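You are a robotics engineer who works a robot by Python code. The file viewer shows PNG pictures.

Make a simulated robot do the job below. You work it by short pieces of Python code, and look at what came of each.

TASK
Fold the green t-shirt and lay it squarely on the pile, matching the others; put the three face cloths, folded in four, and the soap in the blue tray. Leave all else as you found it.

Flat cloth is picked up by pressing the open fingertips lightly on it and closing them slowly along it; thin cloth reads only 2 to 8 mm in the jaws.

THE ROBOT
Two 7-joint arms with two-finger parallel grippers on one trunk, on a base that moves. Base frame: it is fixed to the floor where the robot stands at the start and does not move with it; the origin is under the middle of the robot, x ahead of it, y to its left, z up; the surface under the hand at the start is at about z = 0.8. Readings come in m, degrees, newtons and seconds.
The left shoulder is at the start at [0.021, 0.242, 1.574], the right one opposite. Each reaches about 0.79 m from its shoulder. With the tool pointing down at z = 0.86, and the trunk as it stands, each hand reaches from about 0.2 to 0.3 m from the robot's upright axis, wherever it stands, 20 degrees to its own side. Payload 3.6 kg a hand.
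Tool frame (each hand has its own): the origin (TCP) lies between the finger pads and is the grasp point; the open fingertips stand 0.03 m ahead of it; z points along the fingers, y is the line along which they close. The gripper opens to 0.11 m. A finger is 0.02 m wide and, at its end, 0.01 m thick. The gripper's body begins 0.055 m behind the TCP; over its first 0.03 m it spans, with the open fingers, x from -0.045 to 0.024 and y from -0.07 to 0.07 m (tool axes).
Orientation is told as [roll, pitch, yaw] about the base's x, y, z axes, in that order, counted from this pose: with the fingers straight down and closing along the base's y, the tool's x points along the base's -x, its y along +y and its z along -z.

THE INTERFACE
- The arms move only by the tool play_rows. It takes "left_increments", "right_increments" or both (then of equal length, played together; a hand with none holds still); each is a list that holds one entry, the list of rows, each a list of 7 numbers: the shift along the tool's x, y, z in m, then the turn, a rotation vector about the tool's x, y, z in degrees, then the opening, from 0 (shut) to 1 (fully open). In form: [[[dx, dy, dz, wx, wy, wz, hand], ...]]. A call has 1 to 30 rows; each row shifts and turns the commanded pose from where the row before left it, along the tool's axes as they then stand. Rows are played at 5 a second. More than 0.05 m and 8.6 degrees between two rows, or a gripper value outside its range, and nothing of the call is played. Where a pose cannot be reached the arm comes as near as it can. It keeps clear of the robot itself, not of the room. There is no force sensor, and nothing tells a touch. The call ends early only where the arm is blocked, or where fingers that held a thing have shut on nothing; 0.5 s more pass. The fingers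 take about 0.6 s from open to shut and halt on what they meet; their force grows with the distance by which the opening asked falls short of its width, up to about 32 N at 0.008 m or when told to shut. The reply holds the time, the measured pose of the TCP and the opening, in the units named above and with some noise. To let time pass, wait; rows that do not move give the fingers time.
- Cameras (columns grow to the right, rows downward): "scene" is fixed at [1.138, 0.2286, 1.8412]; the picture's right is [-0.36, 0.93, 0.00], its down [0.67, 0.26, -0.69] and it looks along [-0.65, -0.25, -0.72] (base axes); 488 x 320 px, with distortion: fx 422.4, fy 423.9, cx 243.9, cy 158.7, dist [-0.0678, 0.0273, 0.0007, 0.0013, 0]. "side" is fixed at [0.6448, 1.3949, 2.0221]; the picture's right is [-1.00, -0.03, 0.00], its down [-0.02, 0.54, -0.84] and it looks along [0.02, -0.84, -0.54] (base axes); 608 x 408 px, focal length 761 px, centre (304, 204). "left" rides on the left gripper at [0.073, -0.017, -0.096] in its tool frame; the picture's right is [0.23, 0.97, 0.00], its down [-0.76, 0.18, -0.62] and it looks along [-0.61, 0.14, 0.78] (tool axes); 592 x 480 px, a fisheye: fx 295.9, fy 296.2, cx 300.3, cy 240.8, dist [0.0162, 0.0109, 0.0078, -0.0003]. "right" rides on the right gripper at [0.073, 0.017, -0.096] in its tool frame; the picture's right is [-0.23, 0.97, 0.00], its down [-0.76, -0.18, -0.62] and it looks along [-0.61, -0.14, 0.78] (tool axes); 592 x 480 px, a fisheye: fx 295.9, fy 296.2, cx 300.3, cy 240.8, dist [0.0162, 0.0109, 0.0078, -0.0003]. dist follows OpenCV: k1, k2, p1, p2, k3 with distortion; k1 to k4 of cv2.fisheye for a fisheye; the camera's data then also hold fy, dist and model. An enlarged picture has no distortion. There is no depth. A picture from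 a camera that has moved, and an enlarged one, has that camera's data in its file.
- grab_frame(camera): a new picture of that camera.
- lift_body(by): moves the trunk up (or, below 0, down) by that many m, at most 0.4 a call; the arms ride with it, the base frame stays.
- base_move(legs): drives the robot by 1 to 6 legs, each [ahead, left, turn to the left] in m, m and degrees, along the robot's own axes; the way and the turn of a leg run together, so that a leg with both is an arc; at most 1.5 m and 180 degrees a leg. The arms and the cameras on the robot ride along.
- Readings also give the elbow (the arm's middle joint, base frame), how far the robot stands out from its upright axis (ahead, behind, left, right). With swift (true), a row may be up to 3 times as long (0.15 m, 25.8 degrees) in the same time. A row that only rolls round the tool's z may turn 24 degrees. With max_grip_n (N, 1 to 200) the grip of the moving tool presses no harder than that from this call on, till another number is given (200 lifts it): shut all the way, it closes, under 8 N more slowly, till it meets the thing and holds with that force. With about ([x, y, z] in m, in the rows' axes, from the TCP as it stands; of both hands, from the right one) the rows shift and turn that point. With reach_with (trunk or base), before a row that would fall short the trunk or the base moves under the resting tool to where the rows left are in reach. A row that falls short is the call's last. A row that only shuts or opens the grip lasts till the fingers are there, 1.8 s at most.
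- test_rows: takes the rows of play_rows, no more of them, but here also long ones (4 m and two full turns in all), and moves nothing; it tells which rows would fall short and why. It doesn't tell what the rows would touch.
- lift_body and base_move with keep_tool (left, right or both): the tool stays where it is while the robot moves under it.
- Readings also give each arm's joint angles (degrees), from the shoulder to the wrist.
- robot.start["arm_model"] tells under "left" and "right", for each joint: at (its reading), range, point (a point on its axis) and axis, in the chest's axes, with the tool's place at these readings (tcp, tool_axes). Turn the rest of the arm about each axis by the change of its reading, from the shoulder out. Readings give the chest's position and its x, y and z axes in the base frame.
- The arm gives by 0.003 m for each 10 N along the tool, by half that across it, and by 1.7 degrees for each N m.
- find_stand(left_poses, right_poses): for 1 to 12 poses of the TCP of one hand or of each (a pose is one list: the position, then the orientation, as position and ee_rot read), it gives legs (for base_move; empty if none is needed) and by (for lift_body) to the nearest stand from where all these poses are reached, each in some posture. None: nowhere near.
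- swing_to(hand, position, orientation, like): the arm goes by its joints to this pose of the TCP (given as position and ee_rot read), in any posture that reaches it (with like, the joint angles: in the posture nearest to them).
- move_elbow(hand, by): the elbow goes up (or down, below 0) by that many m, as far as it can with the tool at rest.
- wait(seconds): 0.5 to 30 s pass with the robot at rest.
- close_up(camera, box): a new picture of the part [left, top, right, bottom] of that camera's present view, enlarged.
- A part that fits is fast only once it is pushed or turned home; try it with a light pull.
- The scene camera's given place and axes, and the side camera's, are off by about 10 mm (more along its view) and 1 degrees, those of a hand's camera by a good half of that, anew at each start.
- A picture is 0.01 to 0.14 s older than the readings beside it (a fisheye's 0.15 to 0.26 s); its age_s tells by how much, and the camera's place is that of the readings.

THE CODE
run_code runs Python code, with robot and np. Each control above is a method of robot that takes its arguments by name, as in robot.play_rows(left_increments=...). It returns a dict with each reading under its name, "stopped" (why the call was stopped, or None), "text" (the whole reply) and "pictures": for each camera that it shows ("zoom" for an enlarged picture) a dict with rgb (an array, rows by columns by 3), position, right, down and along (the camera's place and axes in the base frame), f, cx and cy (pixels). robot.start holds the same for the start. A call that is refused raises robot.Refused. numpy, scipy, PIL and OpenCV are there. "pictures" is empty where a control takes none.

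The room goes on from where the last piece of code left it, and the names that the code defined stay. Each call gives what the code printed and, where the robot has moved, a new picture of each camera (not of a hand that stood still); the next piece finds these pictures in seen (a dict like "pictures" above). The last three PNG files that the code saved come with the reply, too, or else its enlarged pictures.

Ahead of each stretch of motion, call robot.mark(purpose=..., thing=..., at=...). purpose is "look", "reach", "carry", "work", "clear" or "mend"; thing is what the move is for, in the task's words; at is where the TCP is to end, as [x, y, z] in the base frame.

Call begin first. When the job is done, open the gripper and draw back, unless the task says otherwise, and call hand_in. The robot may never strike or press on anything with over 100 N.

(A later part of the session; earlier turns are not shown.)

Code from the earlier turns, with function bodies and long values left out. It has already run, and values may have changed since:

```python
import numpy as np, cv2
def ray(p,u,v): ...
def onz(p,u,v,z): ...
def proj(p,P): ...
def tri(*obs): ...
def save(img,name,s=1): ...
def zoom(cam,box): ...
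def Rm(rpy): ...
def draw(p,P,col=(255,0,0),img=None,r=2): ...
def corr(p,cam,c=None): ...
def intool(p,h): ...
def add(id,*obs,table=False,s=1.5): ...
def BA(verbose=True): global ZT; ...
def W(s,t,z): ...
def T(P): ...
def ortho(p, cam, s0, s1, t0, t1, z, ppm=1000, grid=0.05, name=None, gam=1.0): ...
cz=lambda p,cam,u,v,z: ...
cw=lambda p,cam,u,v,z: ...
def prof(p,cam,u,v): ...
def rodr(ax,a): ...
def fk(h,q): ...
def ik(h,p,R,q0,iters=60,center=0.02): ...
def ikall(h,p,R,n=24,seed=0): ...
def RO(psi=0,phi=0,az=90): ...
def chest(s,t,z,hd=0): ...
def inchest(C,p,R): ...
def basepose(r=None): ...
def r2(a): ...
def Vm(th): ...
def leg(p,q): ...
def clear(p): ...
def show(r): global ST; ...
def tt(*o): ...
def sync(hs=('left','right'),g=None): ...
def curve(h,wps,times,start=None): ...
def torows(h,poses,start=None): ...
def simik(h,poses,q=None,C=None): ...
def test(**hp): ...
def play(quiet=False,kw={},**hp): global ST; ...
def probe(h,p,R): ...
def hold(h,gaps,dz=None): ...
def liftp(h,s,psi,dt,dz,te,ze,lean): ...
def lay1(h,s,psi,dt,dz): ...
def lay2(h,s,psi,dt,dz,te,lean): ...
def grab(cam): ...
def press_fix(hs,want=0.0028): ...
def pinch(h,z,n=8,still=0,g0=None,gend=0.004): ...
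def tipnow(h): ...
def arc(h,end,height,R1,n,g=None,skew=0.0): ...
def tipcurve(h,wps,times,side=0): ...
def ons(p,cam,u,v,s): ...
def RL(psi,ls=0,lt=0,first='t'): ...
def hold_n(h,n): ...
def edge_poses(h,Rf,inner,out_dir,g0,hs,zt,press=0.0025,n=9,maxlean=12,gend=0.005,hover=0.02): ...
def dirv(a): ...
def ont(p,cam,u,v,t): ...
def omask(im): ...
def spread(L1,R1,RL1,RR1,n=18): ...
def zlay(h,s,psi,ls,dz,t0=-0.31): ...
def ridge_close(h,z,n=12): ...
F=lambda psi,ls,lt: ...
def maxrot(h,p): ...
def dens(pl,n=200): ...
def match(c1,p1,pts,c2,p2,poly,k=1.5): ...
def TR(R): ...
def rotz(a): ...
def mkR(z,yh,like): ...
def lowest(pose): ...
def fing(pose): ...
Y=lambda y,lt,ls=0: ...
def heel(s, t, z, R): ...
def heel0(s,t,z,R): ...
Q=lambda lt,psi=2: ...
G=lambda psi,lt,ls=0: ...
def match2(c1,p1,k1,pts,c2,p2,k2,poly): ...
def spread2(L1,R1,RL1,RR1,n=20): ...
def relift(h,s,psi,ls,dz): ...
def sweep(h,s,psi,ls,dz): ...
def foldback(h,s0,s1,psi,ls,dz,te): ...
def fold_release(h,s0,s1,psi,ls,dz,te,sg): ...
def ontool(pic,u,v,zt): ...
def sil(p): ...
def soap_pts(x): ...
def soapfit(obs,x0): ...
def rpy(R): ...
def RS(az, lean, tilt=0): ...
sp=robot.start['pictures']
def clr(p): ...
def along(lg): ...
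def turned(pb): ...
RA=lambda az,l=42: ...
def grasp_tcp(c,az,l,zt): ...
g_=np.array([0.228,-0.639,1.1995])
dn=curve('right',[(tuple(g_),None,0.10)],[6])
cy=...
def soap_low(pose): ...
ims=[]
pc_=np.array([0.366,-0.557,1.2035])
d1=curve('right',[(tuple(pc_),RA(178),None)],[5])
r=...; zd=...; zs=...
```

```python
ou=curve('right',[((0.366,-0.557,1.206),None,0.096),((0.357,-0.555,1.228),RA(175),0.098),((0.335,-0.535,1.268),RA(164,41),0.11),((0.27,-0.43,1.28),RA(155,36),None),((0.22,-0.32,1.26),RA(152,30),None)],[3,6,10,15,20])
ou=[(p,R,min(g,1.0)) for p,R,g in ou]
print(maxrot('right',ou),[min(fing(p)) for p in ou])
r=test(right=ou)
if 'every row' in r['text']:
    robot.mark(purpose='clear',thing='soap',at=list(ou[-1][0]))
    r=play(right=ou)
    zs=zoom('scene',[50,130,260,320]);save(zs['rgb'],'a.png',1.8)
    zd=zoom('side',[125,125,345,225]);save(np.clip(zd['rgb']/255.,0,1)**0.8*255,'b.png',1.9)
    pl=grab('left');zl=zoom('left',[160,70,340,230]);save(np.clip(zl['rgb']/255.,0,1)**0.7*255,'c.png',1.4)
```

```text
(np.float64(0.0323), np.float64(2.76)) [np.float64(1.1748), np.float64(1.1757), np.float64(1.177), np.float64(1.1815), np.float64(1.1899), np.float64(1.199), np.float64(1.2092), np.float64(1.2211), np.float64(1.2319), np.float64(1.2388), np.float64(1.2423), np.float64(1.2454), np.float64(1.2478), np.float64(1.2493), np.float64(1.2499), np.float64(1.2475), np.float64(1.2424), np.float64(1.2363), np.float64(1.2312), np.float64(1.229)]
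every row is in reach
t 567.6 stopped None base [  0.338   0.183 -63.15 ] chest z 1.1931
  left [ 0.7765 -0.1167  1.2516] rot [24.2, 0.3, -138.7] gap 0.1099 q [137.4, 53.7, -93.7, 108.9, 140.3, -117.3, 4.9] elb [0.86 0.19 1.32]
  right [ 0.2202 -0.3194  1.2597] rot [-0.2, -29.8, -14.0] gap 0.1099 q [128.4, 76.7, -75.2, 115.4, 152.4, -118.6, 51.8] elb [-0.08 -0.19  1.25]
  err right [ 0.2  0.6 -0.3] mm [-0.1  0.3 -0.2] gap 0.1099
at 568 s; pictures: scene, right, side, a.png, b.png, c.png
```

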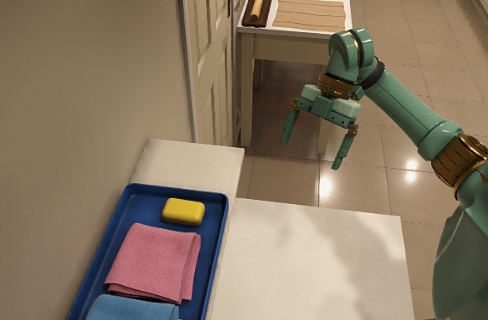

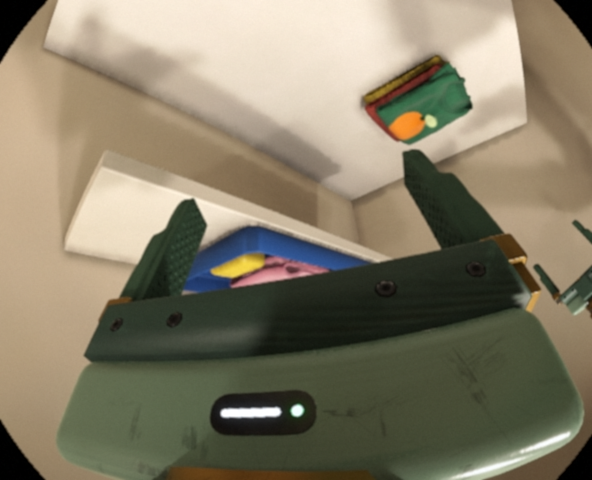

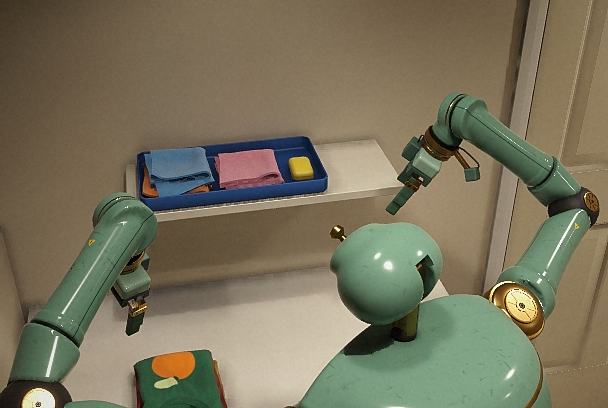

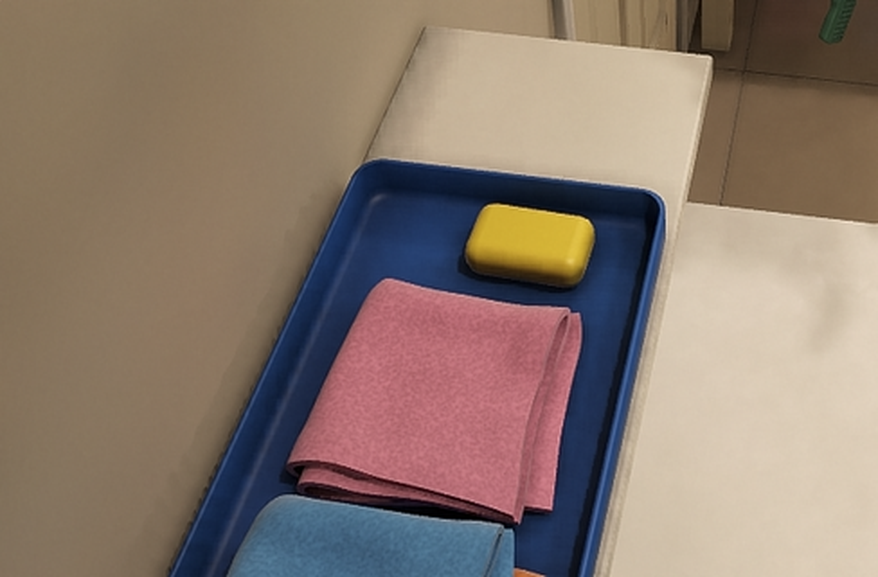

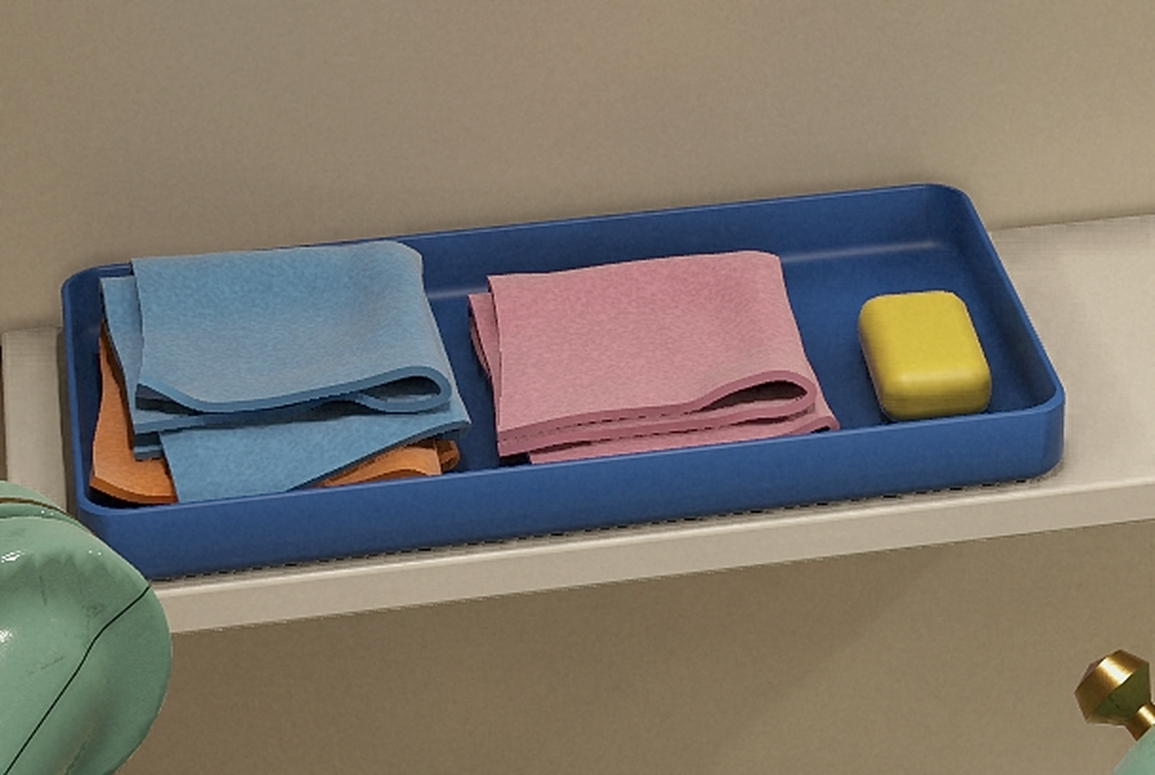

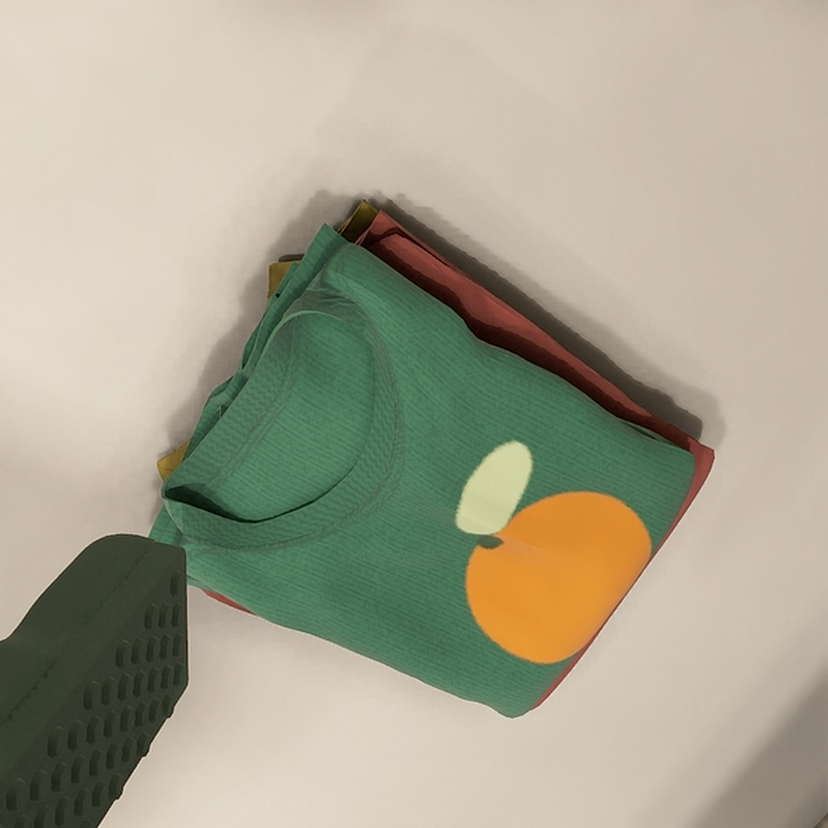

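```python
pd=grab('side');ps=grab('scene');pl=grab('left')
save(np.vstack([np.hstack([sp['side']['rgb'],pd['rgb']]),np.hstack([np.pad(sp['scene']['rgb'],((0,0),(0,120),(0,0))),np.pad(ps['rgb'],((0,0),(0,120),(0,0)))])]),'a.png',1.1)
save(np.hstack([ortho(pl,'left',0.54,0.86,-0.46,-0.12,0.855,1600,0.02,gam=0.7),ortho(sp['left'],'left',0.54,0.86,-0.46,-0.12,0.845,1600,0.02,gam=0.7)]),'b.png')
save(np.clip(pl['rgb']/255.,0,1)**0.7*255,'c.png',1.3)
```

```text
at 568 s; pictures: a.png, b.png, c.png
```

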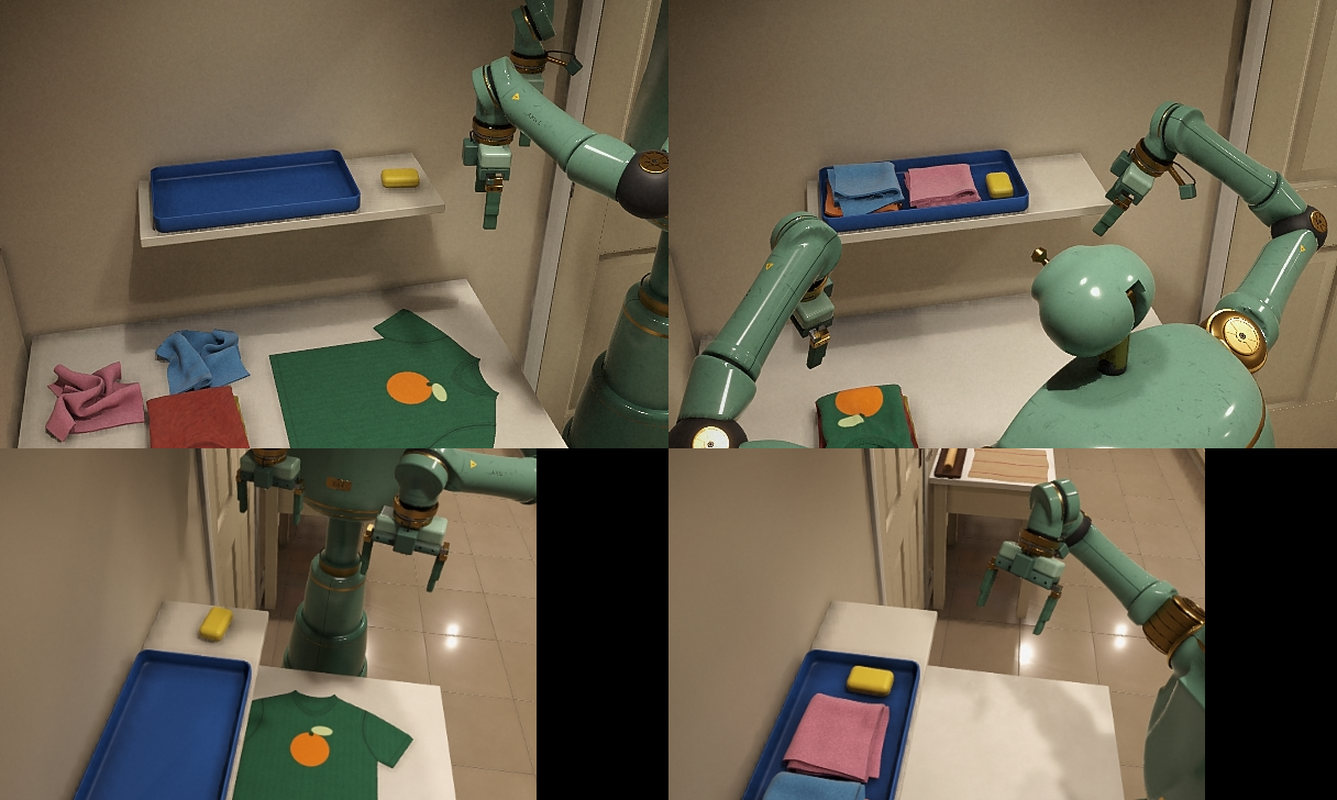

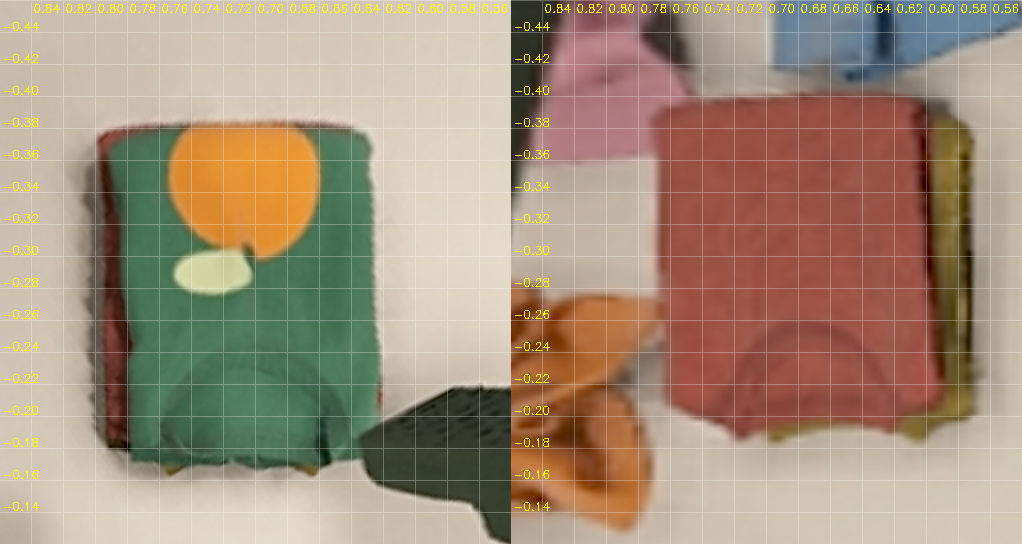

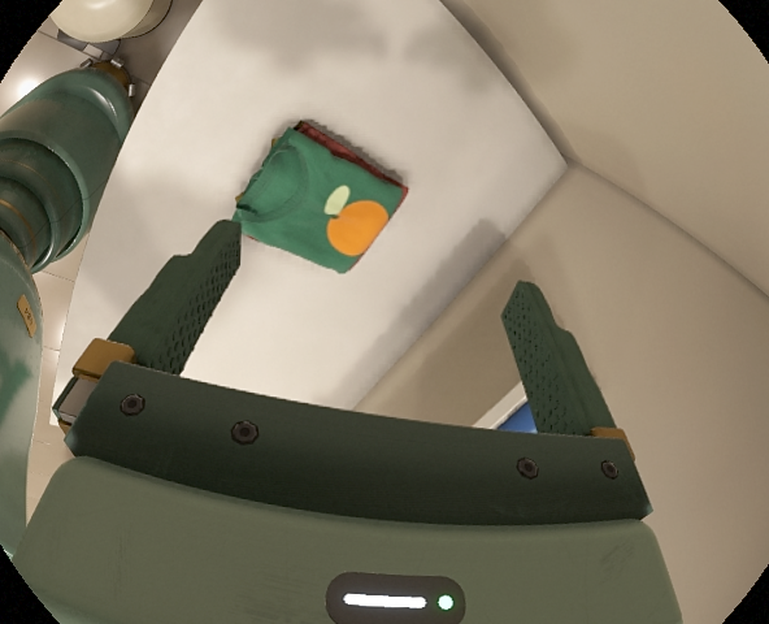

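Request:
hand_in()

```text
Handed in.
```

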